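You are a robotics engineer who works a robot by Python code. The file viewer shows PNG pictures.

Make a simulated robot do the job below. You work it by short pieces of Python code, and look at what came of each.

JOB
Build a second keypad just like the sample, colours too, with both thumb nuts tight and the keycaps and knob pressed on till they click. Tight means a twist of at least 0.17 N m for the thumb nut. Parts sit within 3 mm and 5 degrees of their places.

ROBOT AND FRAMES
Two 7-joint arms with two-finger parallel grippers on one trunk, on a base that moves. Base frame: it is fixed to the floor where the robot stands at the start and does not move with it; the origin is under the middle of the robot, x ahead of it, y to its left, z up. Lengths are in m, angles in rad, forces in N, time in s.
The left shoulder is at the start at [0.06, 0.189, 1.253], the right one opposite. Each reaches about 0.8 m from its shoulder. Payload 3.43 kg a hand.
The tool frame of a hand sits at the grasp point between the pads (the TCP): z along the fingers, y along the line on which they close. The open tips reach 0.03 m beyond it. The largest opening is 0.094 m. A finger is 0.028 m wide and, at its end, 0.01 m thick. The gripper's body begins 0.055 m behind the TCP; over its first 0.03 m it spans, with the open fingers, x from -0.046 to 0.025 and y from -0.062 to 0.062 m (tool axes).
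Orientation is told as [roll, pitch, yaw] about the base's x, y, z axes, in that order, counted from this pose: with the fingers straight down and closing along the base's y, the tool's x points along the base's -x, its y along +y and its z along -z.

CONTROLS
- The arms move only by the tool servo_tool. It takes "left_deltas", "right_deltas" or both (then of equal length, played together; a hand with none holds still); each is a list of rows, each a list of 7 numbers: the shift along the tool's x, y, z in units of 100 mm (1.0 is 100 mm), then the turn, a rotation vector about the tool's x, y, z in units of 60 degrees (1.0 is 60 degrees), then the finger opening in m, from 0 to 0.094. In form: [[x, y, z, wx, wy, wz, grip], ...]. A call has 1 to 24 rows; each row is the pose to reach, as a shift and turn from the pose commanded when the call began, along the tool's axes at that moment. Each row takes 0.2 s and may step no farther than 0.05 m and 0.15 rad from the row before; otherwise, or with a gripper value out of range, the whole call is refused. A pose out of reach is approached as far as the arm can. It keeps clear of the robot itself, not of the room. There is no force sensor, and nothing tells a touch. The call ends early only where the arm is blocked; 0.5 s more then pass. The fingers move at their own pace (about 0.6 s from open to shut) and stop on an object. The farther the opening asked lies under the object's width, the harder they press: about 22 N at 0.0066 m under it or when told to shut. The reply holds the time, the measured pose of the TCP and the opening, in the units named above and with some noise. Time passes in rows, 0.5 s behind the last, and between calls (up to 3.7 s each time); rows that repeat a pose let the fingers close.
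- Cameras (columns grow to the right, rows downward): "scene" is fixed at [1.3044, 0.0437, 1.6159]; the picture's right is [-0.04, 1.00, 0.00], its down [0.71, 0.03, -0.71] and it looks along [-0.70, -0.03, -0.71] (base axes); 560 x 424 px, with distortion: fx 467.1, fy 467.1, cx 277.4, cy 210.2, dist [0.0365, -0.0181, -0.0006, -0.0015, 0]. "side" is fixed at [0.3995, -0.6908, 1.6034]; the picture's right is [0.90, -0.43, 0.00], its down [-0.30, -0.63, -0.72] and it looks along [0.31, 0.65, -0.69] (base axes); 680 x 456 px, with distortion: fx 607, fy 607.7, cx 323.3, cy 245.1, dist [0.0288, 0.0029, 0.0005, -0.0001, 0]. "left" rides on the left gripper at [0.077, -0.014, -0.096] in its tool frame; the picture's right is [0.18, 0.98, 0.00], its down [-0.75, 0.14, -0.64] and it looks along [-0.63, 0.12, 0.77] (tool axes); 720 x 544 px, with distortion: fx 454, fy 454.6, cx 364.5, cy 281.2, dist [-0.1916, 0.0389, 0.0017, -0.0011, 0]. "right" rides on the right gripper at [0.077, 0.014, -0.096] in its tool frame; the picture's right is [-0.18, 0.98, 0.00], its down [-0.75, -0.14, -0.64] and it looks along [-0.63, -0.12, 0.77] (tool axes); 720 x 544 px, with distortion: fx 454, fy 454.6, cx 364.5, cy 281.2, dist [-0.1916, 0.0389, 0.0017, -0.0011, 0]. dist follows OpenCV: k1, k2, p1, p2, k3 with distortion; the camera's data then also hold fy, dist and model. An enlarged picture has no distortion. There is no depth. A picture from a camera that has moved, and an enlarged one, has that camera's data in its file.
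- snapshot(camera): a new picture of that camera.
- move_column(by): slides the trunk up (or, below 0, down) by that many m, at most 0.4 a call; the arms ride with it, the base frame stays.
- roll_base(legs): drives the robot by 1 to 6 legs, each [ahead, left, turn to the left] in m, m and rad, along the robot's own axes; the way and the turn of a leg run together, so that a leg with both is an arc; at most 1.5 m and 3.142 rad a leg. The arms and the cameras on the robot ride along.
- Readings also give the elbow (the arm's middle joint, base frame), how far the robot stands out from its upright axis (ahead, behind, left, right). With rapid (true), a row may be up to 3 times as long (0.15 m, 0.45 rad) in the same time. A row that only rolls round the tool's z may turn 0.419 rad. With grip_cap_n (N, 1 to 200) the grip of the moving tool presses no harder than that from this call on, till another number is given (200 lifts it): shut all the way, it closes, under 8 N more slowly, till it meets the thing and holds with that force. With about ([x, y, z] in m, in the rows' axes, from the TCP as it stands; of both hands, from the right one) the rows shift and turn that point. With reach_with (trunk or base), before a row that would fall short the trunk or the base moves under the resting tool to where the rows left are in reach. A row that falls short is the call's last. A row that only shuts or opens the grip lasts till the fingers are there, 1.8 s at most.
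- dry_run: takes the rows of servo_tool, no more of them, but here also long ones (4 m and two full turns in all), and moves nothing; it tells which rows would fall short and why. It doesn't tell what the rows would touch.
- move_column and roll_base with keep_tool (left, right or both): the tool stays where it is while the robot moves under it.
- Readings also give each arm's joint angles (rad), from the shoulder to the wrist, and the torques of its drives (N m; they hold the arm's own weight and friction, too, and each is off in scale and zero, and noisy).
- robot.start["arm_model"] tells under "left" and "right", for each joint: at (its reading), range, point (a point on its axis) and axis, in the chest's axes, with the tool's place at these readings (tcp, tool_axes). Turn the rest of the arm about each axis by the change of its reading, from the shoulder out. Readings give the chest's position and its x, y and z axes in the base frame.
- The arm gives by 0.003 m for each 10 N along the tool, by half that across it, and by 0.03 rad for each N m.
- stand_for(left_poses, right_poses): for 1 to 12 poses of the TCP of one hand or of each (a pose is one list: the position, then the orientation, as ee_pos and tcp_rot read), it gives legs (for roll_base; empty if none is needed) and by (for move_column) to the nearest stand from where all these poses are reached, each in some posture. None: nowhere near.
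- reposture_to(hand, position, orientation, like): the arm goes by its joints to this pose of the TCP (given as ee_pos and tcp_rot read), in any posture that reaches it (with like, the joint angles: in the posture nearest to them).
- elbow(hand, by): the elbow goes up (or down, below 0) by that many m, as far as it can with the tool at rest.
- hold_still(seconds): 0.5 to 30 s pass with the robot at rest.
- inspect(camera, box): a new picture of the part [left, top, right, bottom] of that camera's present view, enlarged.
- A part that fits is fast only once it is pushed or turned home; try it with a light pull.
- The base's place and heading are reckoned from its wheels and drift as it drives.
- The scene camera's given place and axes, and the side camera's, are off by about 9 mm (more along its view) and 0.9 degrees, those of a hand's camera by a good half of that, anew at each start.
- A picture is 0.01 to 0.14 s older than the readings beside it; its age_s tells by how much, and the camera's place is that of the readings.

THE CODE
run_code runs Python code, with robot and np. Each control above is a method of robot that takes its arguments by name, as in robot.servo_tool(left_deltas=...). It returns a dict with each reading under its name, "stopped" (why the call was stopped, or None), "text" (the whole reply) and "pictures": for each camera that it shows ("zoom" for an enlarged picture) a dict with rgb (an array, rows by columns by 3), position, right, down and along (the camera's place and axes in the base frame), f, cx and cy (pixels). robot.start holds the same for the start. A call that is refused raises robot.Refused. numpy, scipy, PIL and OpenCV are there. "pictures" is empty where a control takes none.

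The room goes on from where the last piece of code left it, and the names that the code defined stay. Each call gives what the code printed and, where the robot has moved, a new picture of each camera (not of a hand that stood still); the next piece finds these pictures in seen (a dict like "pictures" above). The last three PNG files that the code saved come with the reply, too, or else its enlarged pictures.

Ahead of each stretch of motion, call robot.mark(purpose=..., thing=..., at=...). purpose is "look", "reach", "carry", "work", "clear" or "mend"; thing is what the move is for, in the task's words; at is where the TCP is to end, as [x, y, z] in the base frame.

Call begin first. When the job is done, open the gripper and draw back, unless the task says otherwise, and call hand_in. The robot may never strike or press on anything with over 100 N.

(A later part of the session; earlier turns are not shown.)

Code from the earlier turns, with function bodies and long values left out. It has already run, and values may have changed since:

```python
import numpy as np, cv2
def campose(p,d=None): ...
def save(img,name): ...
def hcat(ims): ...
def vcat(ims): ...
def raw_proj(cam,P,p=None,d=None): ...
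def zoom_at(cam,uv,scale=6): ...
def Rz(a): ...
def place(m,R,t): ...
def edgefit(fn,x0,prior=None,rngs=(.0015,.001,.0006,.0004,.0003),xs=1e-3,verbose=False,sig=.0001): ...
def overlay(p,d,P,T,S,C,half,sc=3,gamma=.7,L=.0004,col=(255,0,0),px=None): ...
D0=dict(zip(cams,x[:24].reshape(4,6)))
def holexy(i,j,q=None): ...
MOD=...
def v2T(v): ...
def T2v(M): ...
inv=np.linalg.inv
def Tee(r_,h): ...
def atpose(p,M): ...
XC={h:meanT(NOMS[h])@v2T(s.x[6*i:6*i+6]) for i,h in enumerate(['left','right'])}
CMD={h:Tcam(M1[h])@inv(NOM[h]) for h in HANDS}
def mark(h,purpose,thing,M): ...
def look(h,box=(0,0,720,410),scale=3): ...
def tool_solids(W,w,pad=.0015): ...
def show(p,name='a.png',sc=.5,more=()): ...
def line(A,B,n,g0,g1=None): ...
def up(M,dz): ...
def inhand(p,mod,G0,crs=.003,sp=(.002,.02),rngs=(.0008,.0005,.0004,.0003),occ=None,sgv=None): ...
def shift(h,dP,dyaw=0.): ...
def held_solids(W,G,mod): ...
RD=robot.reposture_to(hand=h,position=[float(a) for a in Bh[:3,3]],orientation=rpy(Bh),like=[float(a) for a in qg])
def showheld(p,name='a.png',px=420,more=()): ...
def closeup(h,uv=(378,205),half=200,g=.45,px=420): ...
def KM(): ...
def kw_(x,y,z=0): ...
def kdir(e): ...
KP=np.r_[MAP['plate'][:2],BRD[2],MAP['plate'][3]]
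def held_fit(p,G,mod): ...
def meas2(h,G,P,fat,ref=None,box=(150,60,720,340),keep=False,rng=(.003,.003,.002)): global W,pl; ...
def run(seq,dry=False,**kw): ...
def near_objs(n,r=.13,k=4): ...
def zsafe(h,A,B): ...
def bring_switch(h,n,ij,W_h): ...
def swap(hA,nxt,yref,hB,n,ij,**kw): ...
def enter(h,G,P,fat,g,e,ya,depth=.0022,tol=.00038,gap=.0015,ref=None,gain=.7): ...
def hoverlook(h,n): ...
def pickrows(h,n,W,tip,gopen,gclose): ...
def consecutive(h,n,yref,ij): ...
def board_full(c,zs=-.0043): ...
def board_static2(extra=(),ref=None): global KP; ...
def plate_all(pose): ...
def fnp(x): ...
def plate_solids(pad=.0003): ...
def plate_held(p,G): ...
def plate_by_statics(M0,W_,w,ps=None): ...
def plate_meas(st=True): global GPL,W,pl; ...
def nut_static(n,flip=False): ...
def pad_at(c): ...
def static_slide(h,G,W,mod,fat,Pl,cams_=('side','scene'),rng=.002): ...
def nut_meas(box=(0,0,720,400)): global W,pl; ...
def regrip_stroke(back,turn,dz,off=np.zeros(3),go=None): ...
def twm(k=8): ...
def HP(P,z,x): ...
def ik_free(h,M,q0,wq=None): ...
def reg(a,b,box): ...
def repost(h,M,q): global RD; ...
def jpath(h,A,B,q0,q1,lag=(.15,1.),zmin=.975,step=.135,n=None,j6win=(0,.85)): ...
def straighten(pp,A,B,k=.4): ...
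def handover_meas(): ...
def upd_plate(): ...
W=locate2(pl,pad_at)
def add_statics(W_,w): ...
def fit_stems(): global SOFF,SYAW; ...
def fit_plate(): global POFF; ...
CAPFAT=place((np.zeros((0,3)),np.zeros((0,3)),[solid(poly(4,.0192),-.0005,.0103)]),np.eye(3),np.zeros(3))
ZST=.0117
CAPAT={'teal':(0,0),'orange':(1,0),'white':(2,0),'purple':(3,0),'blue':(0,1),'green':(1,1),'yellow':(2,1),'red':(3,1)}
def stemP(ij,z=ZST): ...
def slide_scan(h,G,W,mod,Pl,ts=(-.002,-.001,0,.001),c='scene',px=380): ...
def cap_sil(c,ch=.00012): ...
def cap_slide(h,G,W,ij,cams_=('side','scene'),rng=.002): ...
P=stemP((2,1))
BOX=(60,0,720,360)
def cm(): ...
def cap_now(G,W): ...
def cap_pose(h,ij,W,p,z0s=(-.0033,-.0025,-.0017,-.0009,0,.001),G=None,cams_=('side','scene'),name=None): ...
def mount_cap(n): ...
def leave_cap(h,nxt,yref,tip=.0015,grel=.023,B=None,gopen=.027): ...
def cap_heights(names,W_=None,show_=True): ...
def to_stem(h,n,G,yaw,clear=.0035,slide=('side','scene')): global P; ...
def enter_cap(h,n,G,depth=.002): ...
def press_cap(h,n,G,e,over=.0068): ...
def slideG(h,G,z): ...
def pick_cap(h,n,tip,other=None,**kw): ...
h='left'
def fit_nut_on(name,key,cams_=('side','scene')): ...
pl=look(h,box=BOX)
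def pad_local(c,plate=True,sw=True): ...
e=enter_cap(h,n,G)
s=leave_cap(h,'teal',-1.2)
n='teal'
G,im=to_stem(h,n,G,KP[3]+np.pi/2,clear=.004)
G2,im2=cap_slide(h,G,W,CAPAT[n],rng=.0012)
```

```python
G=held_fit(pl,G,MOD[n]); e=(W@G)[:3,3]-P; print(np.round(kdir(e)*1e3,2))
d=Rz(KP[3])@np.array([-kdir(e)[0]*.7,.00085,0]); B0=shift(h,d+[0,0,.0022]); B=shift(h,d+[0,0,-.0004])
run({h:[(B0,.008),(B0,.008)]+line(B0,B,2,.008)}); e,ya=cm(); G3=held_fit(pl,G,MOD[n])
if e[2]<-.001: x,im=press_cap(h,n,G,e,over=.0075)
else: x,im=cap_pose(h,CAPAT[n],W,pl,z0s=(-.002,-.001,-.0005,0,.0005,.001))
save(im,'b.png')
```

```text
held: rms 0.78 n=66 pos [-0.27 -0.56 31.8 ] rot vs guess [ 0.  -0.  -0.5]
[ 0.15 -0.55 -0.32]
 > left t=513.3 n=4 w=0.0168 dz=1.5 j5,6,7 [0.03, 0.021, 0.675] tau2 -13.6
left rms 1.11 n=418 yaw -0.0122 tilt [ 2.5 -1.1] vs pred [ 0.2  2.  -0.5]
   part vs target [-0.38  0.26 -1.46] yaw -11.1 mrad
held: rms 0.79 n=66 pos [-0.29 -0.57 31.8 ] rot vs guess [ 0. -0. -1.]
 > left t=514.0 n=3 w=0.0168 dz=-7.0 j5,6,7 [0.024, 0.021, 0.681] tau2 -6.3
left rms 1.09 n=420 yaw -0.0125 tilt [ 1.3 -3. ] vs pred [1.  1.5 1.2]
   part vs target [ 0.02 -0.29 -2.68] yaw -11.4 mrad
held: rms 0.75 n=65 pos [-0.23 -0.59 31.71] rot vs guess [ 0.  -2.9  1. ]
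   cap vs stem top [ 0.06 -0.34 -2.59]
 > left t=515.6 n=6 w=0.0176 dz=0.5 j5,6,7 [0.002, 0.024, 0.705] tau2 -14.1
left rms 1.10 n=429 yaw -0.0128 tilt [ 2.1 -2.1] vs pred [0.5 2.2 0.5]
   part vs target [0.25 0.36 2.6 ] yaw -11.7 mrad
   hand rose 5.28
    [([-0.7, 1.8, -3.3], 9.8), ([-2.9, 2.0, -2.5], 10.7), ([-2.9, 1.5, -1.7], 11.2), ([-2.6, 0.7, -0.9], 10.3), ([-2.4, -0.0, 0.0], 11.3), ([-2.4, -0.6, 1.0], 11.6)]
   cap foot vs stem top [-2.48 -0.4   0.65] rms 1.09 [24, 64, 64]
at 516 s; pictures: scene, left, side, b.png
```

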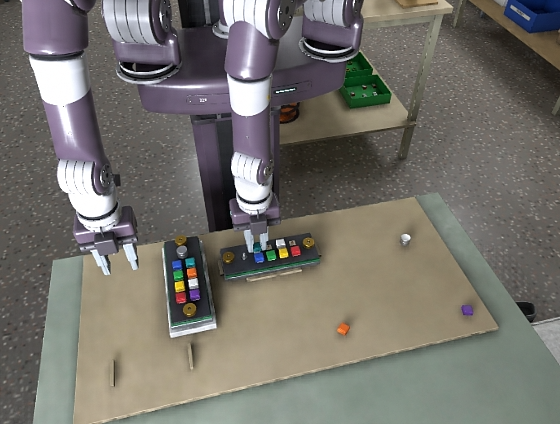

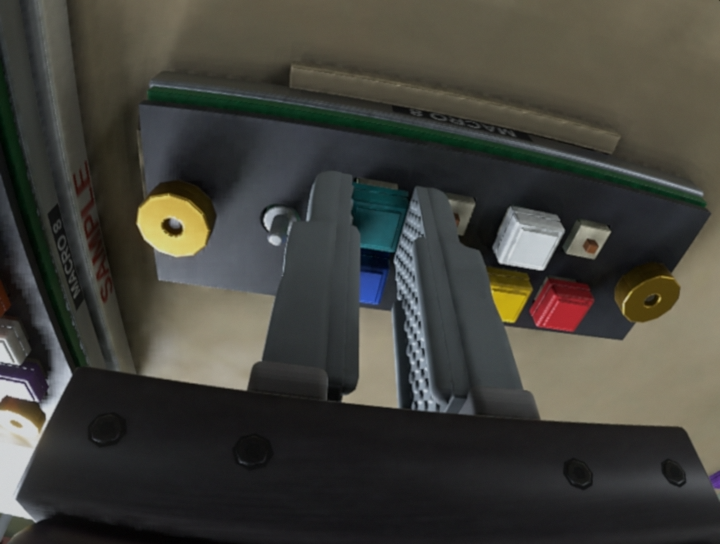

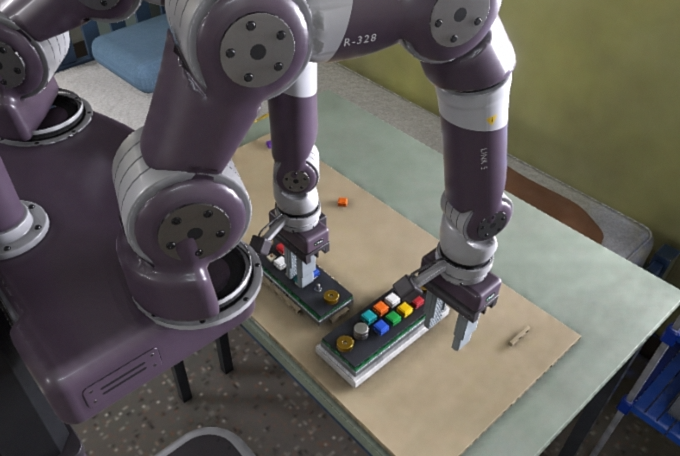

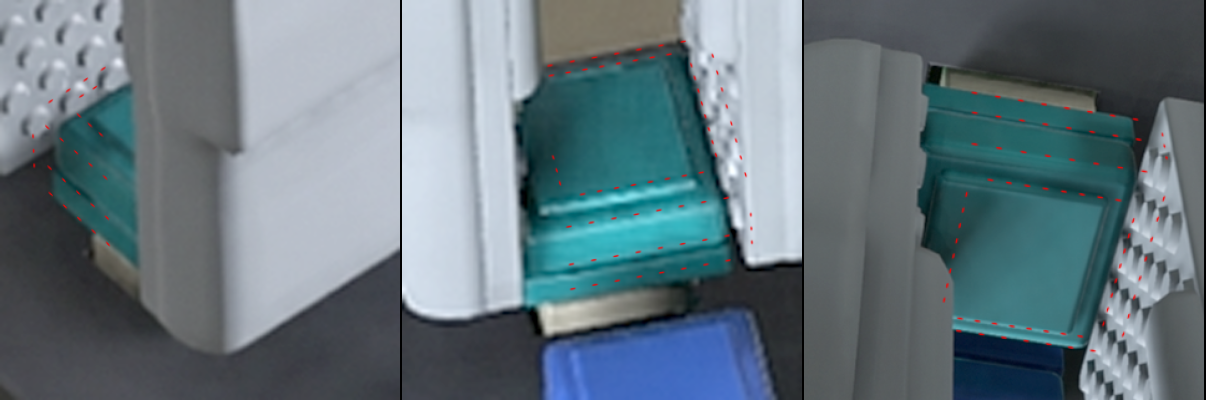

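```python
def held_multi(h,n,G0,W,p,ij,cams_=('side','scene'),tilt_=.02,zs=np.arange(-.003,.0031,.0005)):
    """grip of the cap from the hand camera, with its depth from the fixed cameras' outline (groove-proof: by colour)"""
    G=inhand(p,MOD[n],G0,sgv=[.002,.002,.00002,.0002,.0002,.02],crs=.003)
    S=tool_solids(W,RD[h+'_width']+.001,.0007); held=held_solids(W,G,CAPFAT); Z=[]
    for c in cams_:
        z=zoom_at(c,raw_proj(c,kw_(*holexy(*ij)[:2],.014),d=D0[c])[0]); cp=campose(z,D0[c])[1]; kp=pad_at(cp)
        xp=edgefit(lambda x:[(z,D0[c],kp[0]+np.r_[x,0],kp[1],list(kp[2])+S+held)],np.zeros(2),lambda x:x/.001,rngs=(.001,.0006,.0004)); Z.append((z,D0[c],np.r_[xp,0],cp))
    rows=[]
    for z,d,o,cp in Z:
        ims=[]
        for dz in (-.001,0,.001):
            M=W@slideG(h,G,G[2,3]+dz); m=cap_sil((inv(M)@np.r_[cp,1])[:3]); m=place(m,M[:3,:3],M[:3,3]+o); ims.append(overlay(z,d,m[0],m[1],S,(W@G)[:3,3]+[0,0,.003],.016,px=340,L=.0002))
        rows.append(hcat(ims))
    print('G',np.round(G[:3,3]*1e3,2),'vs stem',[np.round(kdir((W@slideG(h,G,G[2,3]+dz))[:3,3]-P)*1e3,2).tolist() for dz in (-.001,0,.001)]); return G,vcat(rows)
G0=G.copy(); G0[2,3]=.034; Gt,im=held_multi(h,n,G0,W,pl,(0,0)); save(im,'a.png'); save(hcat([showheld(pl,None,600),closeup(h,px=600,g=.6)]),'b.png')
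```

```text
held: rms 0.78 n=73 pos [ 0.38  1.51 34.  ] rot vs guess [  0.    0.  -14.3]
G [ 0.38  1.51 34.  ] vs stem [[-1.66, -0.9, 1.39], [-1.82, -0.28, 0.4], [-1.98, 0.34, -0.6]]
at 516 s; pictures: a.png, b.png
```

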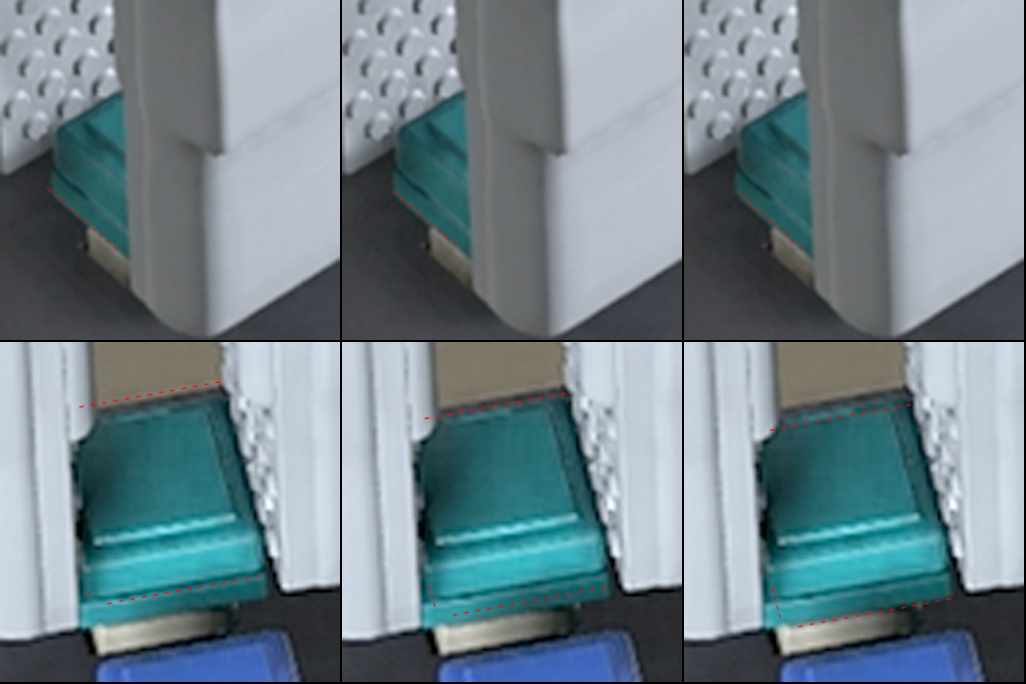

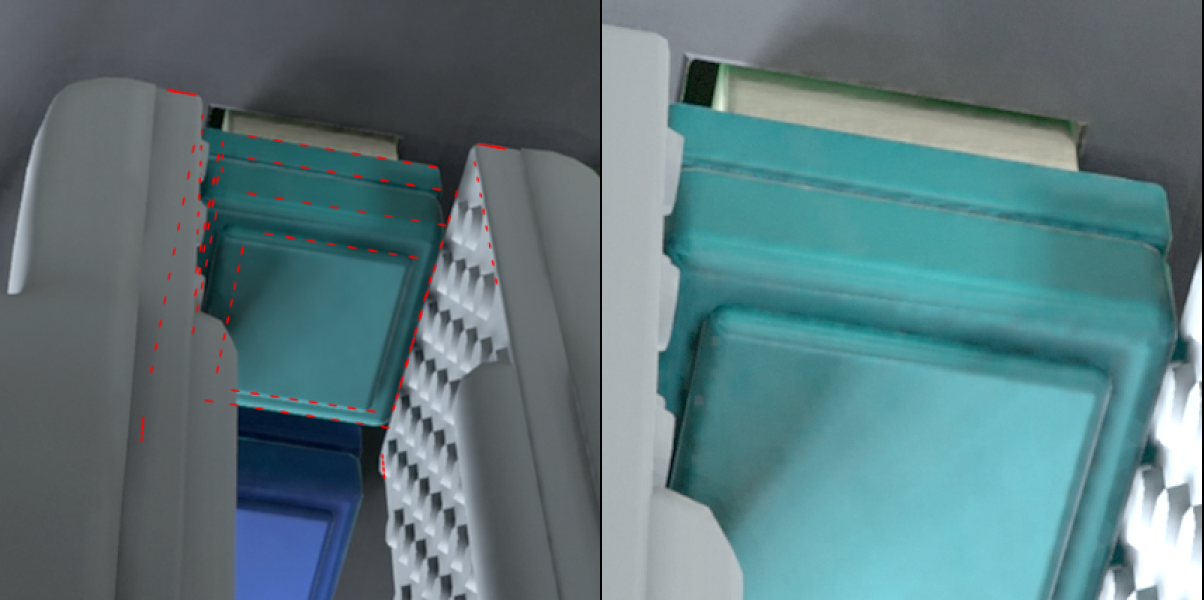

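```python
mark(h,'work','lift the teal keycap clear and press it home again',up(CMD[h],-.003))
C=CMD[h]; run({h:[(C,.008),(C,.008)]+line(C,up(C,.0022),2,.008)},grip_cap_n=200)
G=G.copy(); G[:3,3]=[.0001,-.0004,.0346]; e,ya=cm()
G=inhand(pl,MOD[n],G,sgv=[.002,.0005,.00002,.0002,.0002,.02],crs=0,rngs=(.0006,.0004,.0003)); e=(W@G)[:3,3]-P; print(np.round(kdir(e)*1e3,2)); im0=showheld(pl,None,500)
G2,im=cap_slide(h,G,W,(0,0),rng=.0006); save(hcat([im0,im]),'a.png')
```

```text
> left t=516.7 n=4 w=0.0169 dz=1.2 j5,6,7 [0.002, 0.026, 0.707] tau2 -13.5
left rms 1.11 n=427 yaw -0.0130 tilt [ 2.9 -1.7] vs pred [-0.3  1.8 -0.3]
   part vs target [ 0.02 -0.76  0.99] yaw -12.0 mrad
held: rms 0.62 n=67 pos [ 0.03 -0.35 34.6 ] rot vs guess [-0.   0.  -8.1]
[-0.02 -0.69  1.  ]
   statics: slide -0.03 [14, 38] rms 1.45 grip [ 0.04 -0.36 34.57] scores [16. 16. 15. 14.]
at 517 s; pictures: scene, side, a.png
```

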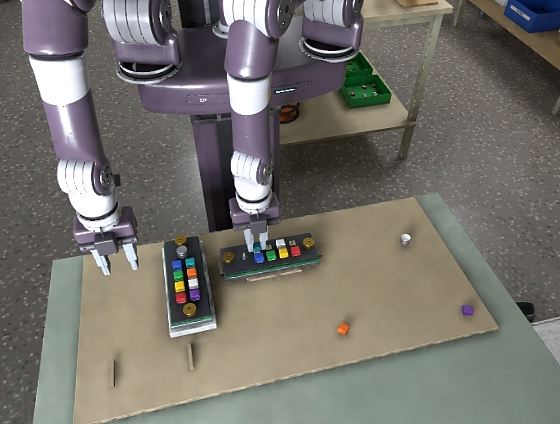

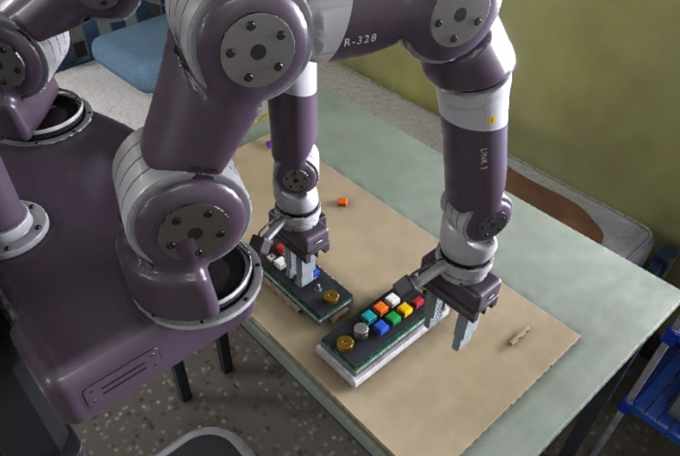

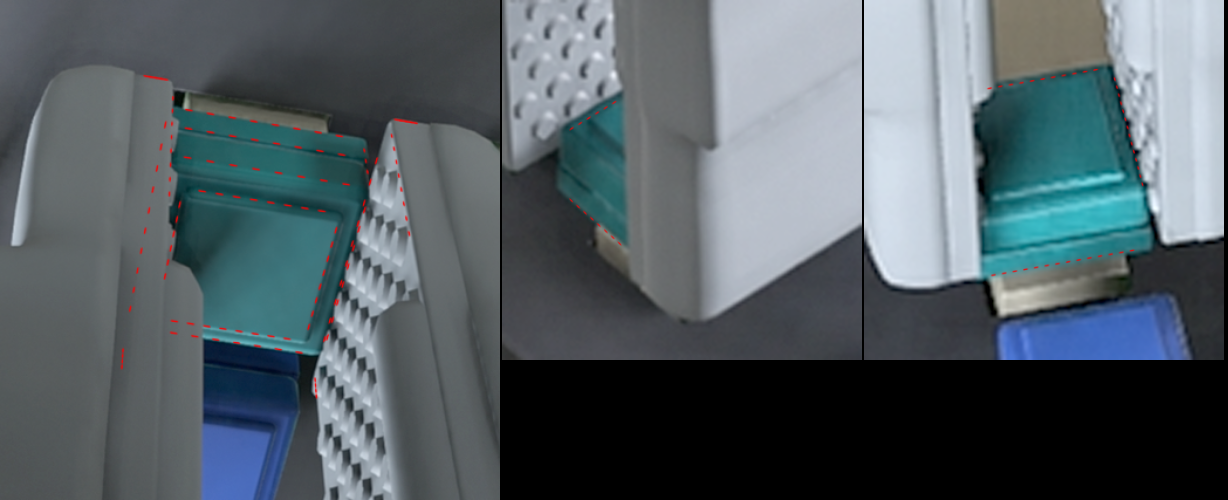

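```python
B0=shift(h,[-e[0],-e[1],0]); B=shift(h,[-e[0],-e[1],-.0045-e[2]]); run({h:[(B0,.008),(B0,.008)]+line(B0,B,3,.008)}); e,ya=cm(); print(RD[h+'_joint torques'])
G2,im=cap_slide(h,G,W,(0,0),rng=.0006)
if e[2]<-.0012:
    B=shift(h,[-e[0]*.6,-e[1]*.6,-.0065]); run({h:line(CMD[h],B,3,.008)}); e,ya=cm(); print(RD[h+'_joint torques']); G3=inhand(pl,MOD[n],G,sgv=[.0002,.0003,.002,.0002,.02,.02],crs=0); print(np.round(kdir((W@G3)[:3,3]-P)*1e3,2))
    G2,im2=cap_slide(h,G3,W,(0,0),rng=.0006); im=vcat([im,im2])
save(im,'a.png')
```

```text
> left t=518.2 n=5 w=0.0169 dz=-1.0 j5,6,7 [0.016, 0.024, 0.688] tau2 -13.8
left rms 1.07 n=422 yaw -0.0122 tilt [ 3.7 -1. ] vs pred [ 0.7  0.4 -0.8]
   part vs target [-0.25  0.31 -3.44] yaw -3.1 mrad
[1.28, -13.84, -5.71, -1.58, 0.2, -0.12, -0.07]
   statics: slide 0.18 [13, 38] rms 1.11 grip [-0.06 -0.33 34.75] scores [15. 15. 14. 14.]
 > left t=519.0 n=3 w=0.0169 dz=-7.3 j5,6,7 [0.002, 0.026, 0.703] tau2 -7.5
left rms 1.08 n=425 yaw -0.0123 tilt [ 3.3 -2.2] vs pred [ 0.7  0.5 -0.9]
   part vs target [-0.13  0.26 -3.65] yaw -3.2 mrad
[1.01, -7.51, -3.25, -2.28, 0.22, -0.71, -0.1]
held: rms 0.68 n=66 pos [ 0.17 -0.4  34.42] rot vs guess [-0.   5.7 -0.3]
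[-0.09  0.11 -3.47]
   statics: slide 0.28 [11, 38] rms 1.16 grip [ 0.03 -0.37 34.66] scores [15. 15. 14. 14.]
at 519 s; pictures: scene, left, side, a.png
```

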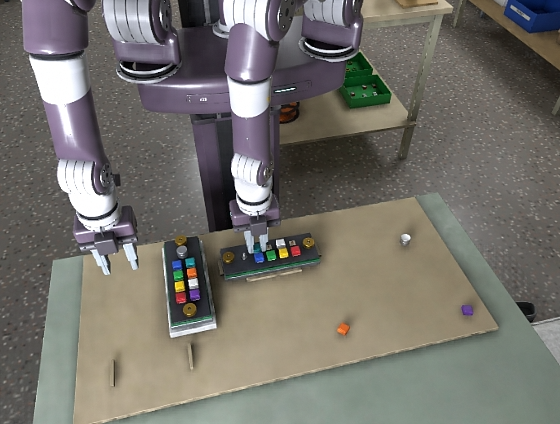

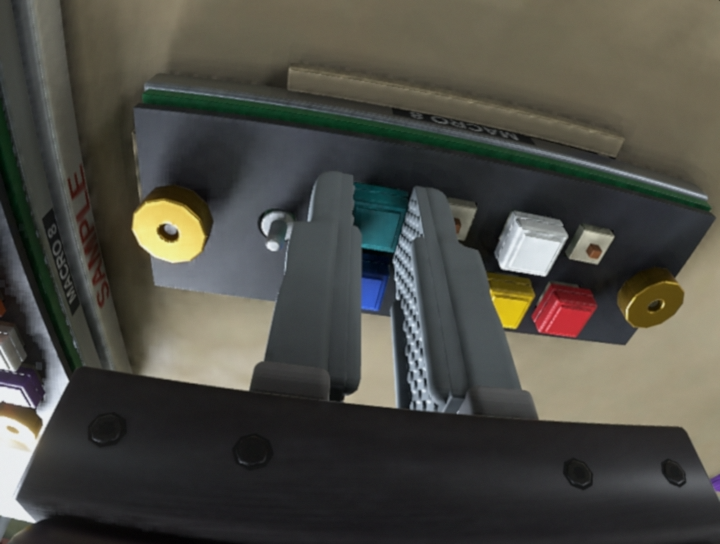

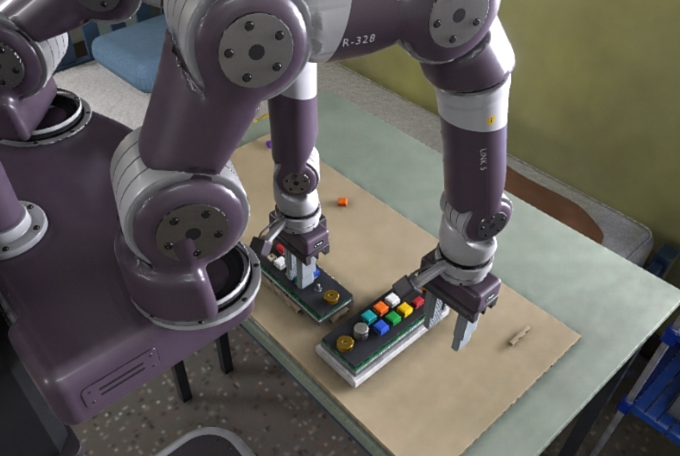

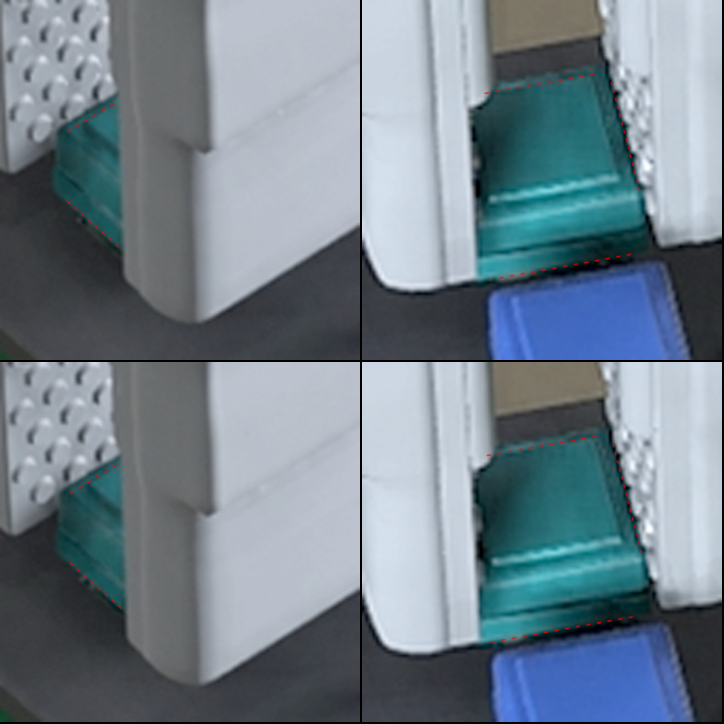

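```python
def pull_test(h,ij,lift=.0045):
    z1=W[2,3]; dz=-T2v(inv(CMD[h])@Tee(RD,h))[2]; Cn=shift(h,[0,0,dz+.0005]); B=up(Cn,lift)
    run({h:line(CMD[h],Cn,2,.008)+[(Cn,.008)]+line(Cn,B,3,.008)},grip_cap_n=3); meas2(h,G,P,CAPFAT,ref=pad_at,box=BOX); print('   hand rose %.2f'%((W[2,3]-z1)*1e3))
def cap_pose2(h,ij,W,p,**kw):
    global edgefit
    return cap_pose(h,ij,W,p,**kw)
mark(h,'work','try the teal keycap with a light pull',up(CMD[h],.011)); pull_test(h,(0,0))
def seated_overlay(h,ij,W,p,n):
    """the cap drawn at its home place, in all cameras"""
    S=tool_solids(W,RD[h+'_width']+.001,.0005); m=place(MOD[n],Rz(KP[3]+.004),stemP(ij,ZST-.0033)); ims=[]
    for c in ('side','scene'):
        z=zoom_at(c,raw_proj(c,kw_(*holexy(*ij)[:2],.014),d=D0[c])[0]); kp=pad_at(campose(z,D0[c])[1])
        xp=edgefit(lambda x:[(z,D0[c],kp[0]+np.r_[x,0],kp[1],list(kp[2])+S+m[2])],np.zeros(2),lambda x:x/.001,rngs=(.001,.0006,.0004))
        ims.append(overlay(z,D0[c],m[0]+np.r_[xp,0],m[1],m[2]+S+list(kp[2]),stemP(ij)+[0,0,.001],.017,px=400,L=.0002))
    ims.append(overlay(atpose(p,W@XC[h]),None,m[0],m[1],m[2]+tool_solids(W,RD[h+'_width']+.0016,0),stemP(ij)+[0,0,.001],.017,px=400,L=.0002)); return hcat(ims)
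save(seated_overlay(h,(0,0),W,pl,n),'a.png')
```

```text
> left t=520.3 n=6 w=0.0176 dz=1.2 j5,6,7 [-0.014, 0.028, 0.717] tau2 -13.5
left rms 1.07 n=421 yaw -0.0118 tilt [ 3.6 -2.4] vs pred [ 0.8  1.4 -0.4]
   part vs target [-0.8   0.79  1.78] yaw -2.7 mrad
   hand rose 5.43
at 520 s; pictures: scene, left, side, a.png
```

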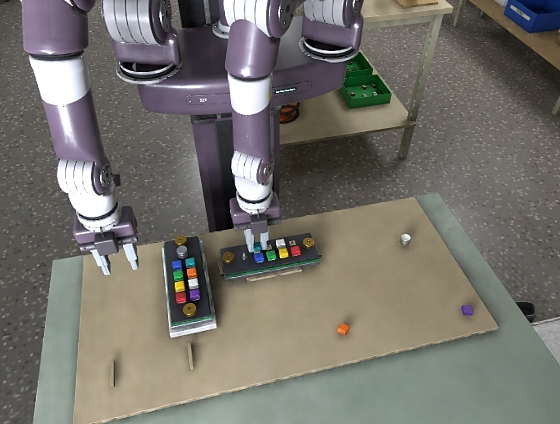

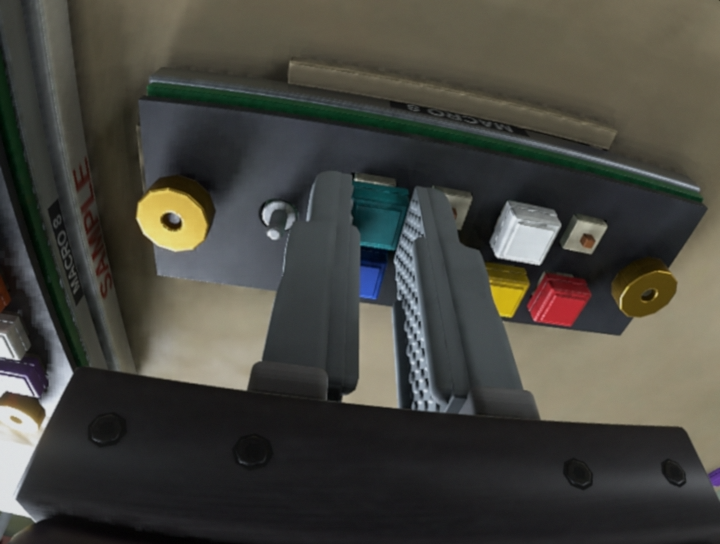

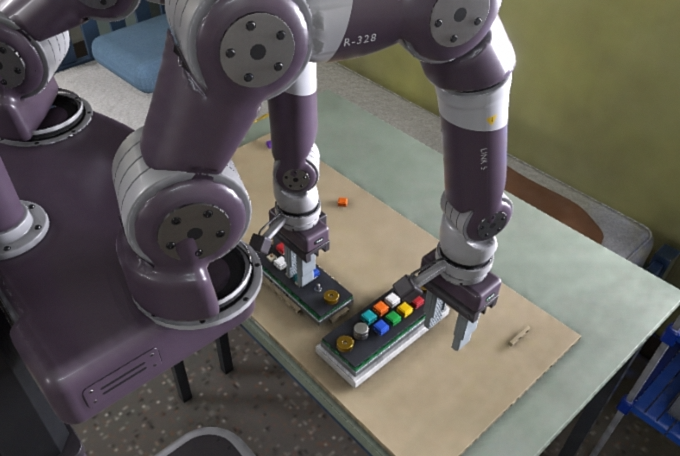

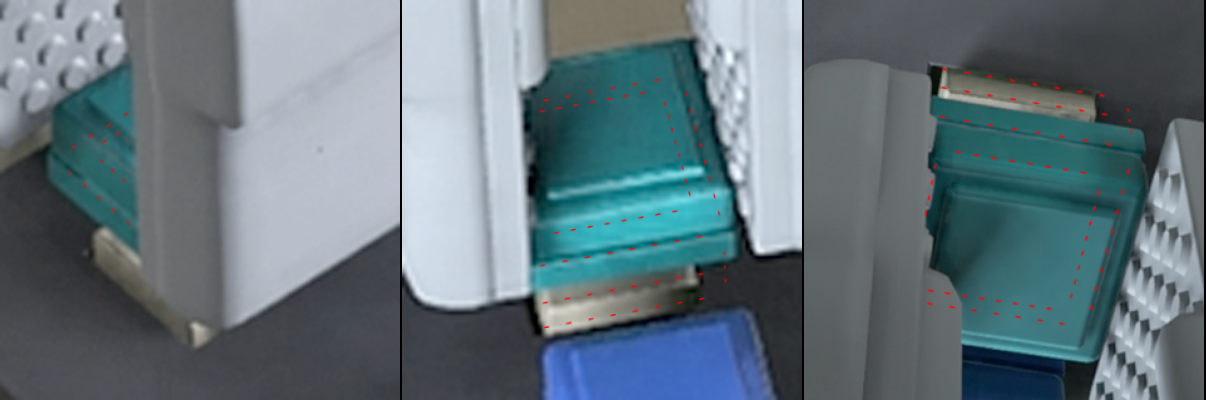

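```python
mark(h,'work','lift the teal keycap clear and press it home again',up(CMD[h],-.005))
G=inhand(pl,MOD[n],G,sgv=[.002,.0005,.00002,.0002,.0002,.02],crs=0,rngs=(.0008,.0005,.0003)); e=(W@G)[:3,3]-P
C=CMD[h]; B1=shift(h,[-e[0]*.5,-e[1]*.5,.008]); B2=shift(h,[-e[0],-e[1],.0012-e[2]])
run({h:[(C,.008)]+line(C,B1,2,.008)+line(B1,B2,3,.008)},grip_cap_n=200); e,ya=cm()
G=inhand(pl,MOD[n],G,sgv=[.002,.0005,.00002,.0002,.0002,.02],crs=0,rngs=(.0006,.0004,.0003)); im0=showheld(pl,None,360)
Gf=inhand(pl,MOD[n],G,sgv=[.002,.0005,.0003,.03,.03,.03],crs=0,rngs=(.0005,.0004,.0003)); M_=inv(KM())@W@Gf; print('cap axes in the board frame',np.round(M_[:3,:3],3))
G2,im=cap_slide(h,G,W,(0,0),rng=.0008); print(np.round(kdir((W@G)[:3,3]-P)*1e3,2),np.round(kdir((W@G2)[:3,3]-P)*1e3,2)); save(hcat([im0,im]),'a.png')
```

```text
held: rms 0.85 n=57 pos [ 0.04 -0.38 34.59] rot vs guess [-0.  -0.   7.1]
 > left t=521.8 n=6 w=0.0166 dz=1.6 j5,6,7 [-0.01, 0.028, 0.719] tau2 -14.4
left rms 1.10 n=424 yaw -0.0121 tilt [4.2 0.6] vs pred [-0.1  1.6  0.9]
   part vs target [-0.14 -0.61 -0.05] yaw -10.1 mrad
held: rms 0.74 n=52 pos [ 0.04 -0.39 34.59] rot vs guess [ 0.   0.  -5.8]
held: rms 0.72 n=52 pos [ 0.27 -0.47 34.3 ] rot vs guess [2.2 6.7 1. ]
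cap axes in the board frame [[ 0.005 -1.     0.002]
 [ 1.     0.005  0.006]
 [-0.006  0.002  1.   ]]
   statics: slide -0.66 [8, 38] rms 1.49 grip [ 0.38 -0.47 34.04] scores [15. 14. 13. 11. 11.]
[-0.13 -0.6  -0.04] [-0.05 -0.94  0.51]
at 522 s; pictures: scene, side, a.png
```

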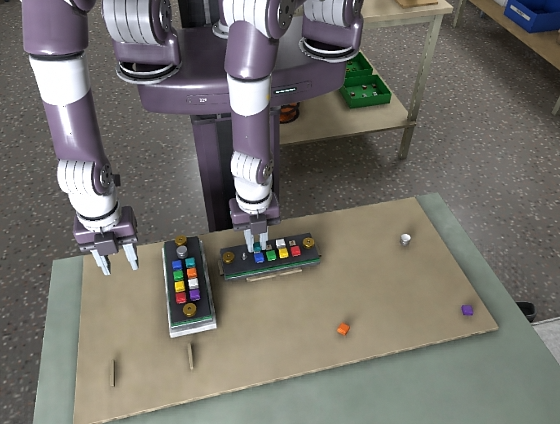

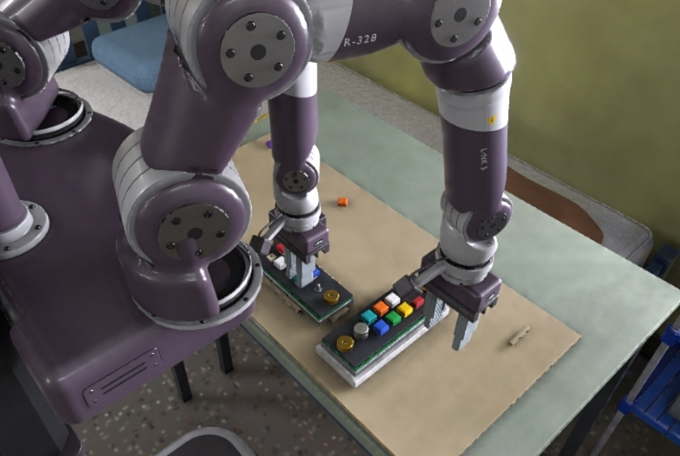

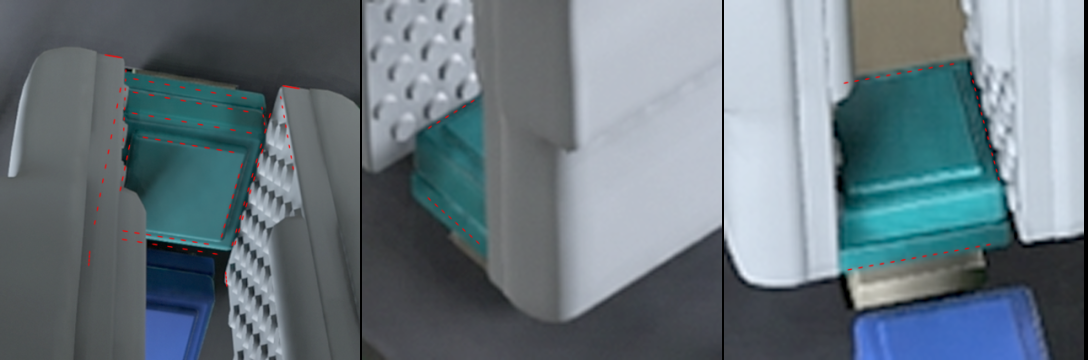

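```python
e=(W@slideG(h,G,.0344))[:3,3]-P
B0=shift(h,[-e[0],-e[1],.0005]); B=shift(h,[-e[0],-e[1],-.0025]); run({h:[(B0,.008),(B0,.008)]+line(B0,B,2,.008)}); e,ya=cm()
if e[2]<-.0012:
    B=shift(h,[-e[0]*.6,-e[1]*.6,-.0034-e[2]-.0075]); run({h:line(CMD[h],B,3,.008)+[(B,.008)]}); e,ya=cm(); print(RD[h+'_joint torques']); G3=inhand(pl,MOD[n],G,sgv=[.0002,.0003,.002,.0002,.02,.02],crs=0); print(np.round(kdir((W@G3)[:3,3]-P)*1e3,2))
    dz=-T2v(inv(CMD[h])@Tee(RD,h))[2]; Cn=shift(h,[0,0,dz-.0005]); run({h:line(CMD[h],Cn,3,.008)+[(Cn,.008)]},grip_cap_n=2.5); e,ya=cm(); print(RD[h+'_joint torques'])
save(seated_overlay(h,(0,0),W,pl,n),'a.png')
```

```text
> left t=522.9 n=4 w=0.0166 dz=-0.4 j5,6,7 [-0.01, 0.031, 0.717] tau2 -14.3
left rms 1.07 n=432 yaw -0.0120 tilt [ 4.5 -0.4] vs pred [0.1 1.3 0.3]
   part vs target [ 0.74  0.71 -0.98] yaw -4.2 mrad
at 523 s; pictures: scene, side, a.png
```

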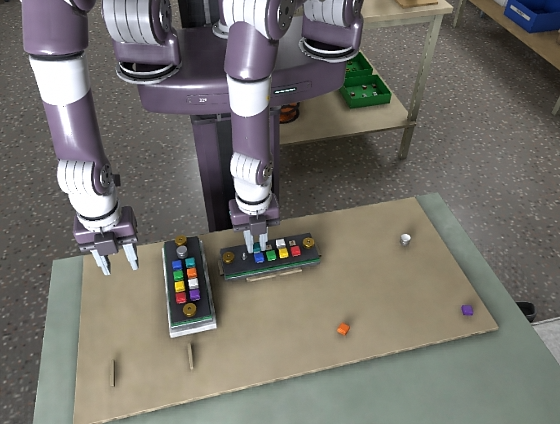

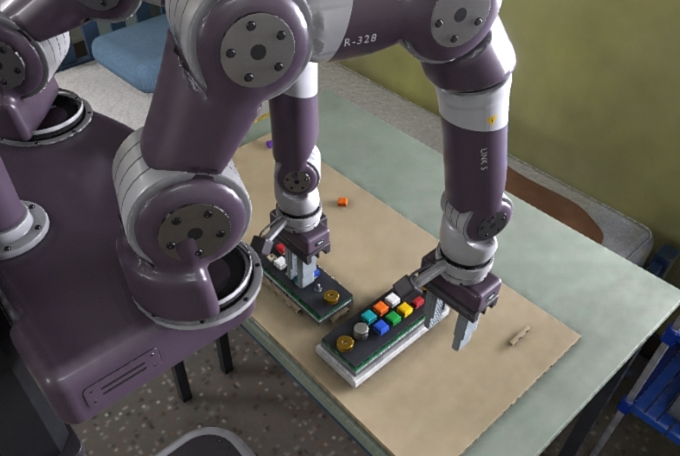

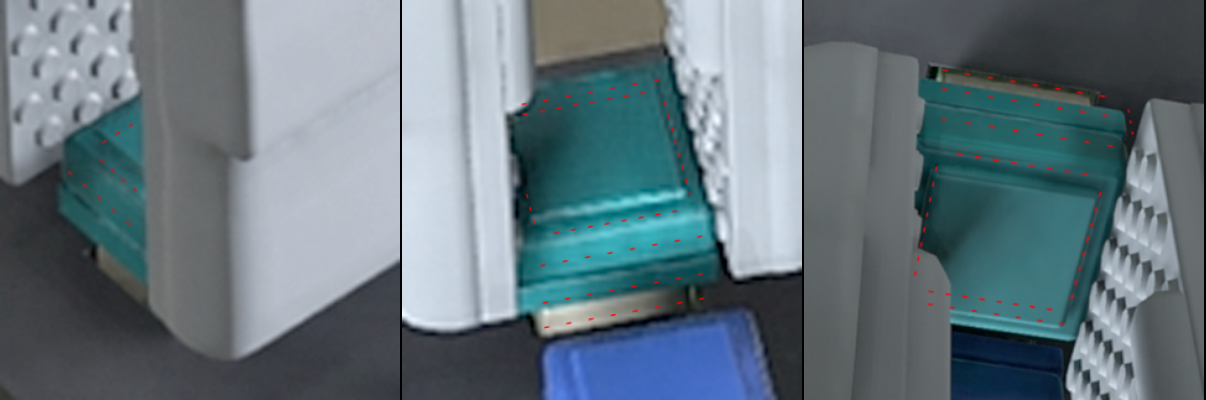

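```python
B0=shift(h,[-e[0]*.8,-e[1]*.7,.0006]); B=shift(h,[-e[0]*.8,-e[1]*.7,-.0012]); run({h:[(B0,.008),(B0,.008),(B,.008)]}); e,ya=cm()
def press_and_ease(over=.0075):
    global e,G3
    B=shift(h,[-e[0]*.5,-e[1]*.5,-.0034-e[2]-over]); run({h:line(CMD[h],B,3,.008)+[(B,.008)]}); e,ya=cm(); print(RD[h+'_joint torques']); G3=inhand(pl,MOD[n],G,sgv=[.0002,.0003,.002,.0002,.02,.02],crs=0); print(np.round(kdir((W@G3)[:3,3]-P)*1e3,2))
    dz=-T2v(inv(CMD[h])@Tee(RD,h))[2]; Cn=shift(h,[0,0,dz-.0005]); run({h:line(CMD[h],Cn,3,.008)+[(Cn,.008)]},grip_cap_n=2.5); e,ya=cm(); print(RD[h+'_joint torques'])
if e[2]<-.0016: press_and_ease()
save(seated_overlay(h,(0,0),W,pl,n),'a.png')
```

```text
> left t=523.8 n=3 w=0.0166 dz=1.0 j5,6,7 [-0.01, 0.028, 0.719] tau2 -14.0
left rms 1.12 n=413 yaw -0.0113 tilt [2.3 0.5] vs pred [1.7 1.5 1.1]
   part vs target [ 0.78 -0.26 -1.89] yaw -3.6 mrad
 > left t=524.7 n=4 w=0.0168 dz=-6.9 j5,6,7 [-0.014, 0.026, 0.721] tau2 -7.3
left rms 1.09 n=423 yaw -0.0125 tilt [ 2.7 -2.7] vs pred [0.5 1.7 0.4]
   part vs target [ 0.51  0.02 -3.92] yaw -4.7 mrad
[0.26, -7.34, -2.49, -1.31, 0.32, -0.35, -0.1]
held: rms 0.69 n=54 pos [ 0.12 -0.26 34.88] rot vs guess [-0.  35.8 -7.9]
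[ 0.37 -0.06 -4.21]
 > left t=525.6 n=4 w=0.0180 dz=-0.0 j5,6,7 [-0.014, 0.023, 0.723] tau2 -14.1
left rms 1.08 n=418 yaw -0.0120 tilt [ 3.8 -0.2] vs pred [0.1 0.  0.5]
   part vs target [ 0.14 -0.49 -5.64] yaw -4.2 mrad
[0.8, -14.1, -6.28, -1.59, 0.2, -0.02, -0.07]
at 526 s; pictures: scene, left, side, a.png
```

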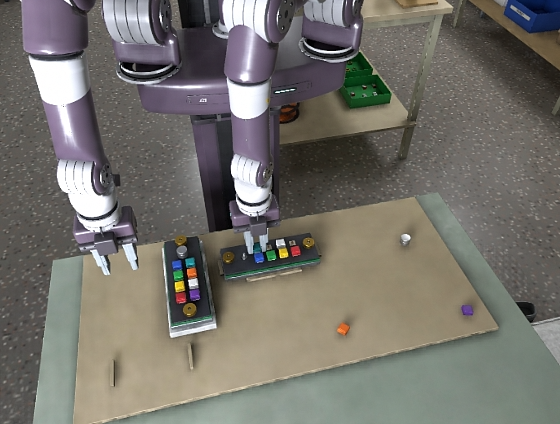

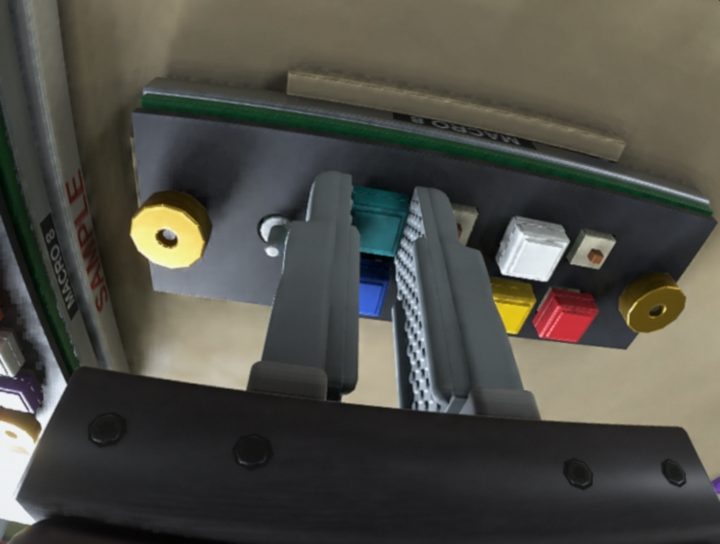

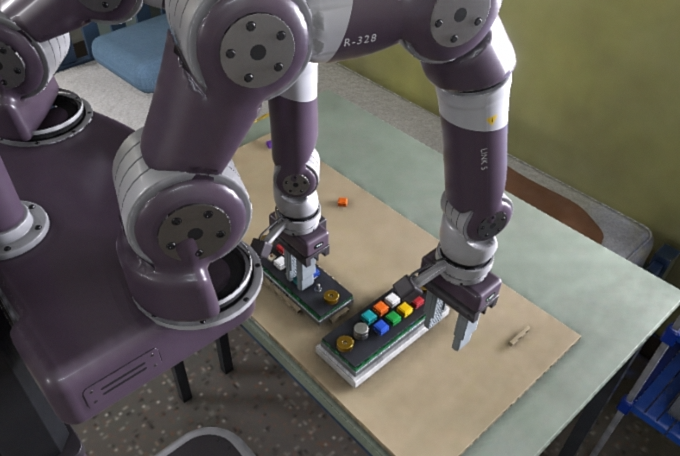

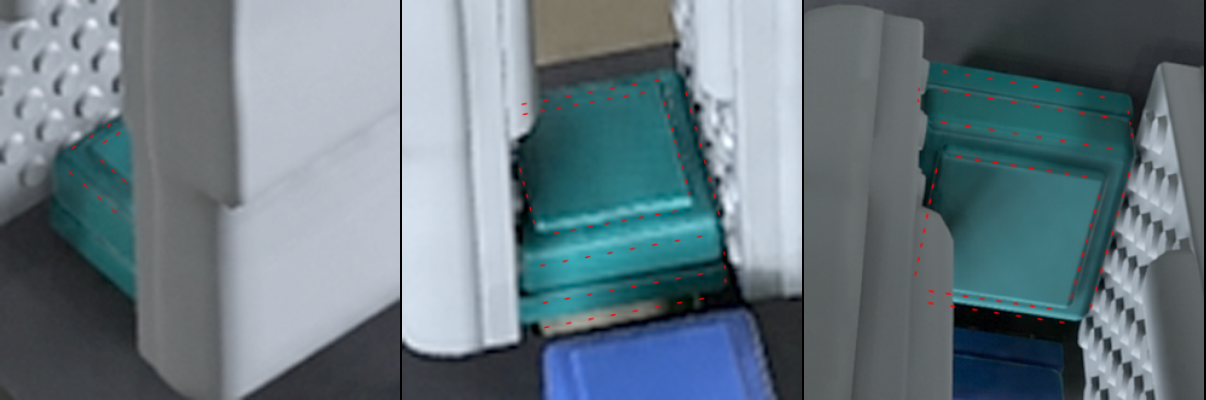

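```python
z1=W[2,3]; B=shift(h,Rz(KP[3])@np.array([0,.0005,.0055])); run({h:[(M,.008) for M in [CMD[h]@v2T(T2v(inv(CMD[h])@B)*t) for t in (.2,.4,.6,.8,1)]]}); e,ya=cm(); print('rose %.2f'%((W[2,3]-z1)*1e3),RD[h+'_joint torques'])
save(seated_overlay(h,(0,0),W,pl,n),'a.png')
```

```text
> left t=526.9 n=5 w=0.0180 dz=0.4 j5,6,7 [-0.014, 0.03, 0.723] tau2 -13.9
left rms 1.10 n=427 yaw -0.0115 tilt [ 4.  -1.1] vs pred [ 0.7  1.  -1. ]
   part vs target [-0.03  0.18  0.52] yaw -3.7 mrad
rose 6.16 [0.75, -13.93, -5.96, -1.52, 0.12, -0.07, -0.03]
at 527 s; pictures: scene, left, side, a.png
```

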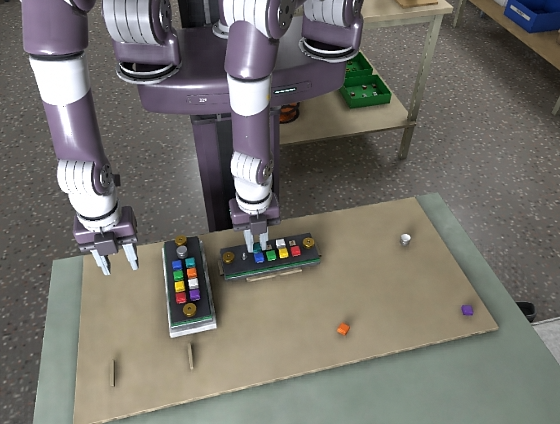

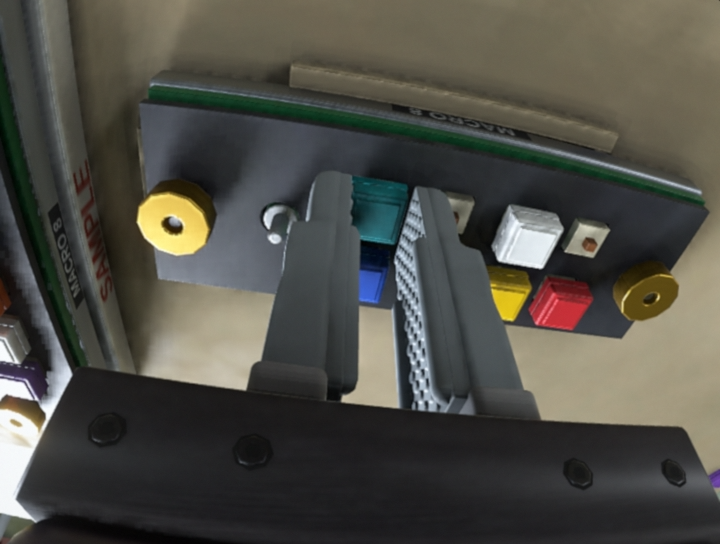

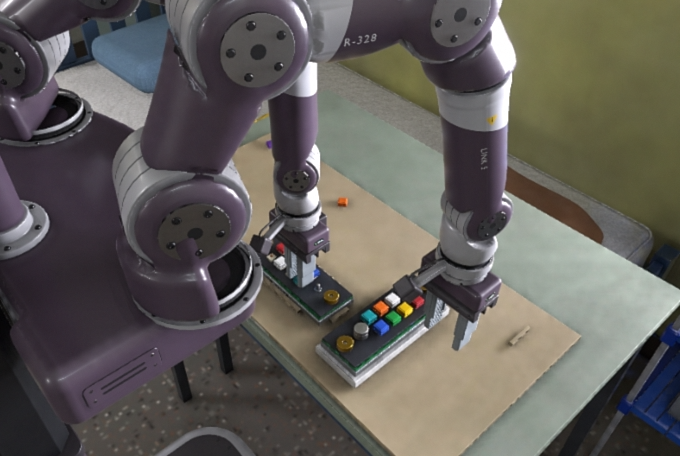

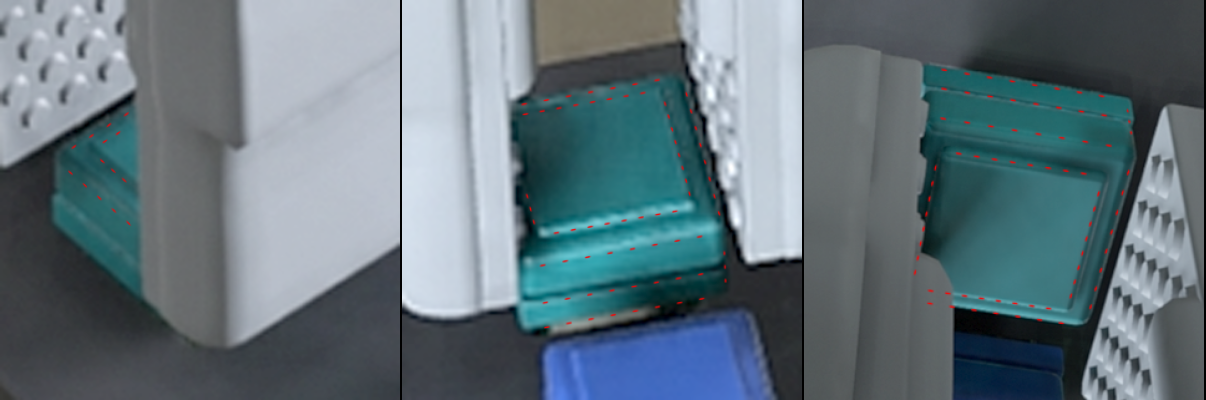

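```python
mount_cap('teal'); s=leave_cap(h,'orange',-.85,tip=.0058); mark(h,'reach','the orange keycap',up(s[-1][0],-.025)); run({h:s},grip_cap_n=200)
n='orange'; G=pick_cap(h,n,.0058); save(showheld(look(h,box=(250,100,520,300))|{'held':place(MOD[n],G[:3,:3],G[:3,3])[:2]+([],)},None,500),'a.png')
```

```text
> left t=530.3 n=13 w=0.0269 dz=1.4 j5,6,7 [0.003, 0.529, -0.66] tau2 -17.9
left fit rms 0.95 n=105 tool [0.8403 0.1474 0.8737] yaw-TH -0.8557 tilt [-3.2  1.8] vs pred [ 1.1  -0.75 -0.52] [-0.2  0.  -0. ]
held: rms 0.93 n=105 pos [ 0.53  0.14 60.56] rot vs guess [-0.  -0.  -0.2]
   lone part: z by picture 0.8737, by readings 0.8738
 > left t=531.6 n=5 w=0.0172 dz=0.7 j5,6,7 [0.002, 0.517, -0.649] tau2 -17.8
left fit rms 0.73 n=43 tool [0.8395 0.1482 0.849 ] yaw-TH -0.8469 tilt [-0.5  1.1] vs pred [ 0.62 -1.2  -0.12] [-0.1 -0.1 -0.1]
held: rms 0.75 n=67 pos [-0.66 -0.25 35.85] rot vs guess [-0.   0.  -6.1]
held: rms 0.73 n=67 pos [-0.53 -0.29 35.64] rot vs guess [-0.   0.  -1.6]
at 532 s; pictures: scene, left, side, a.png
```

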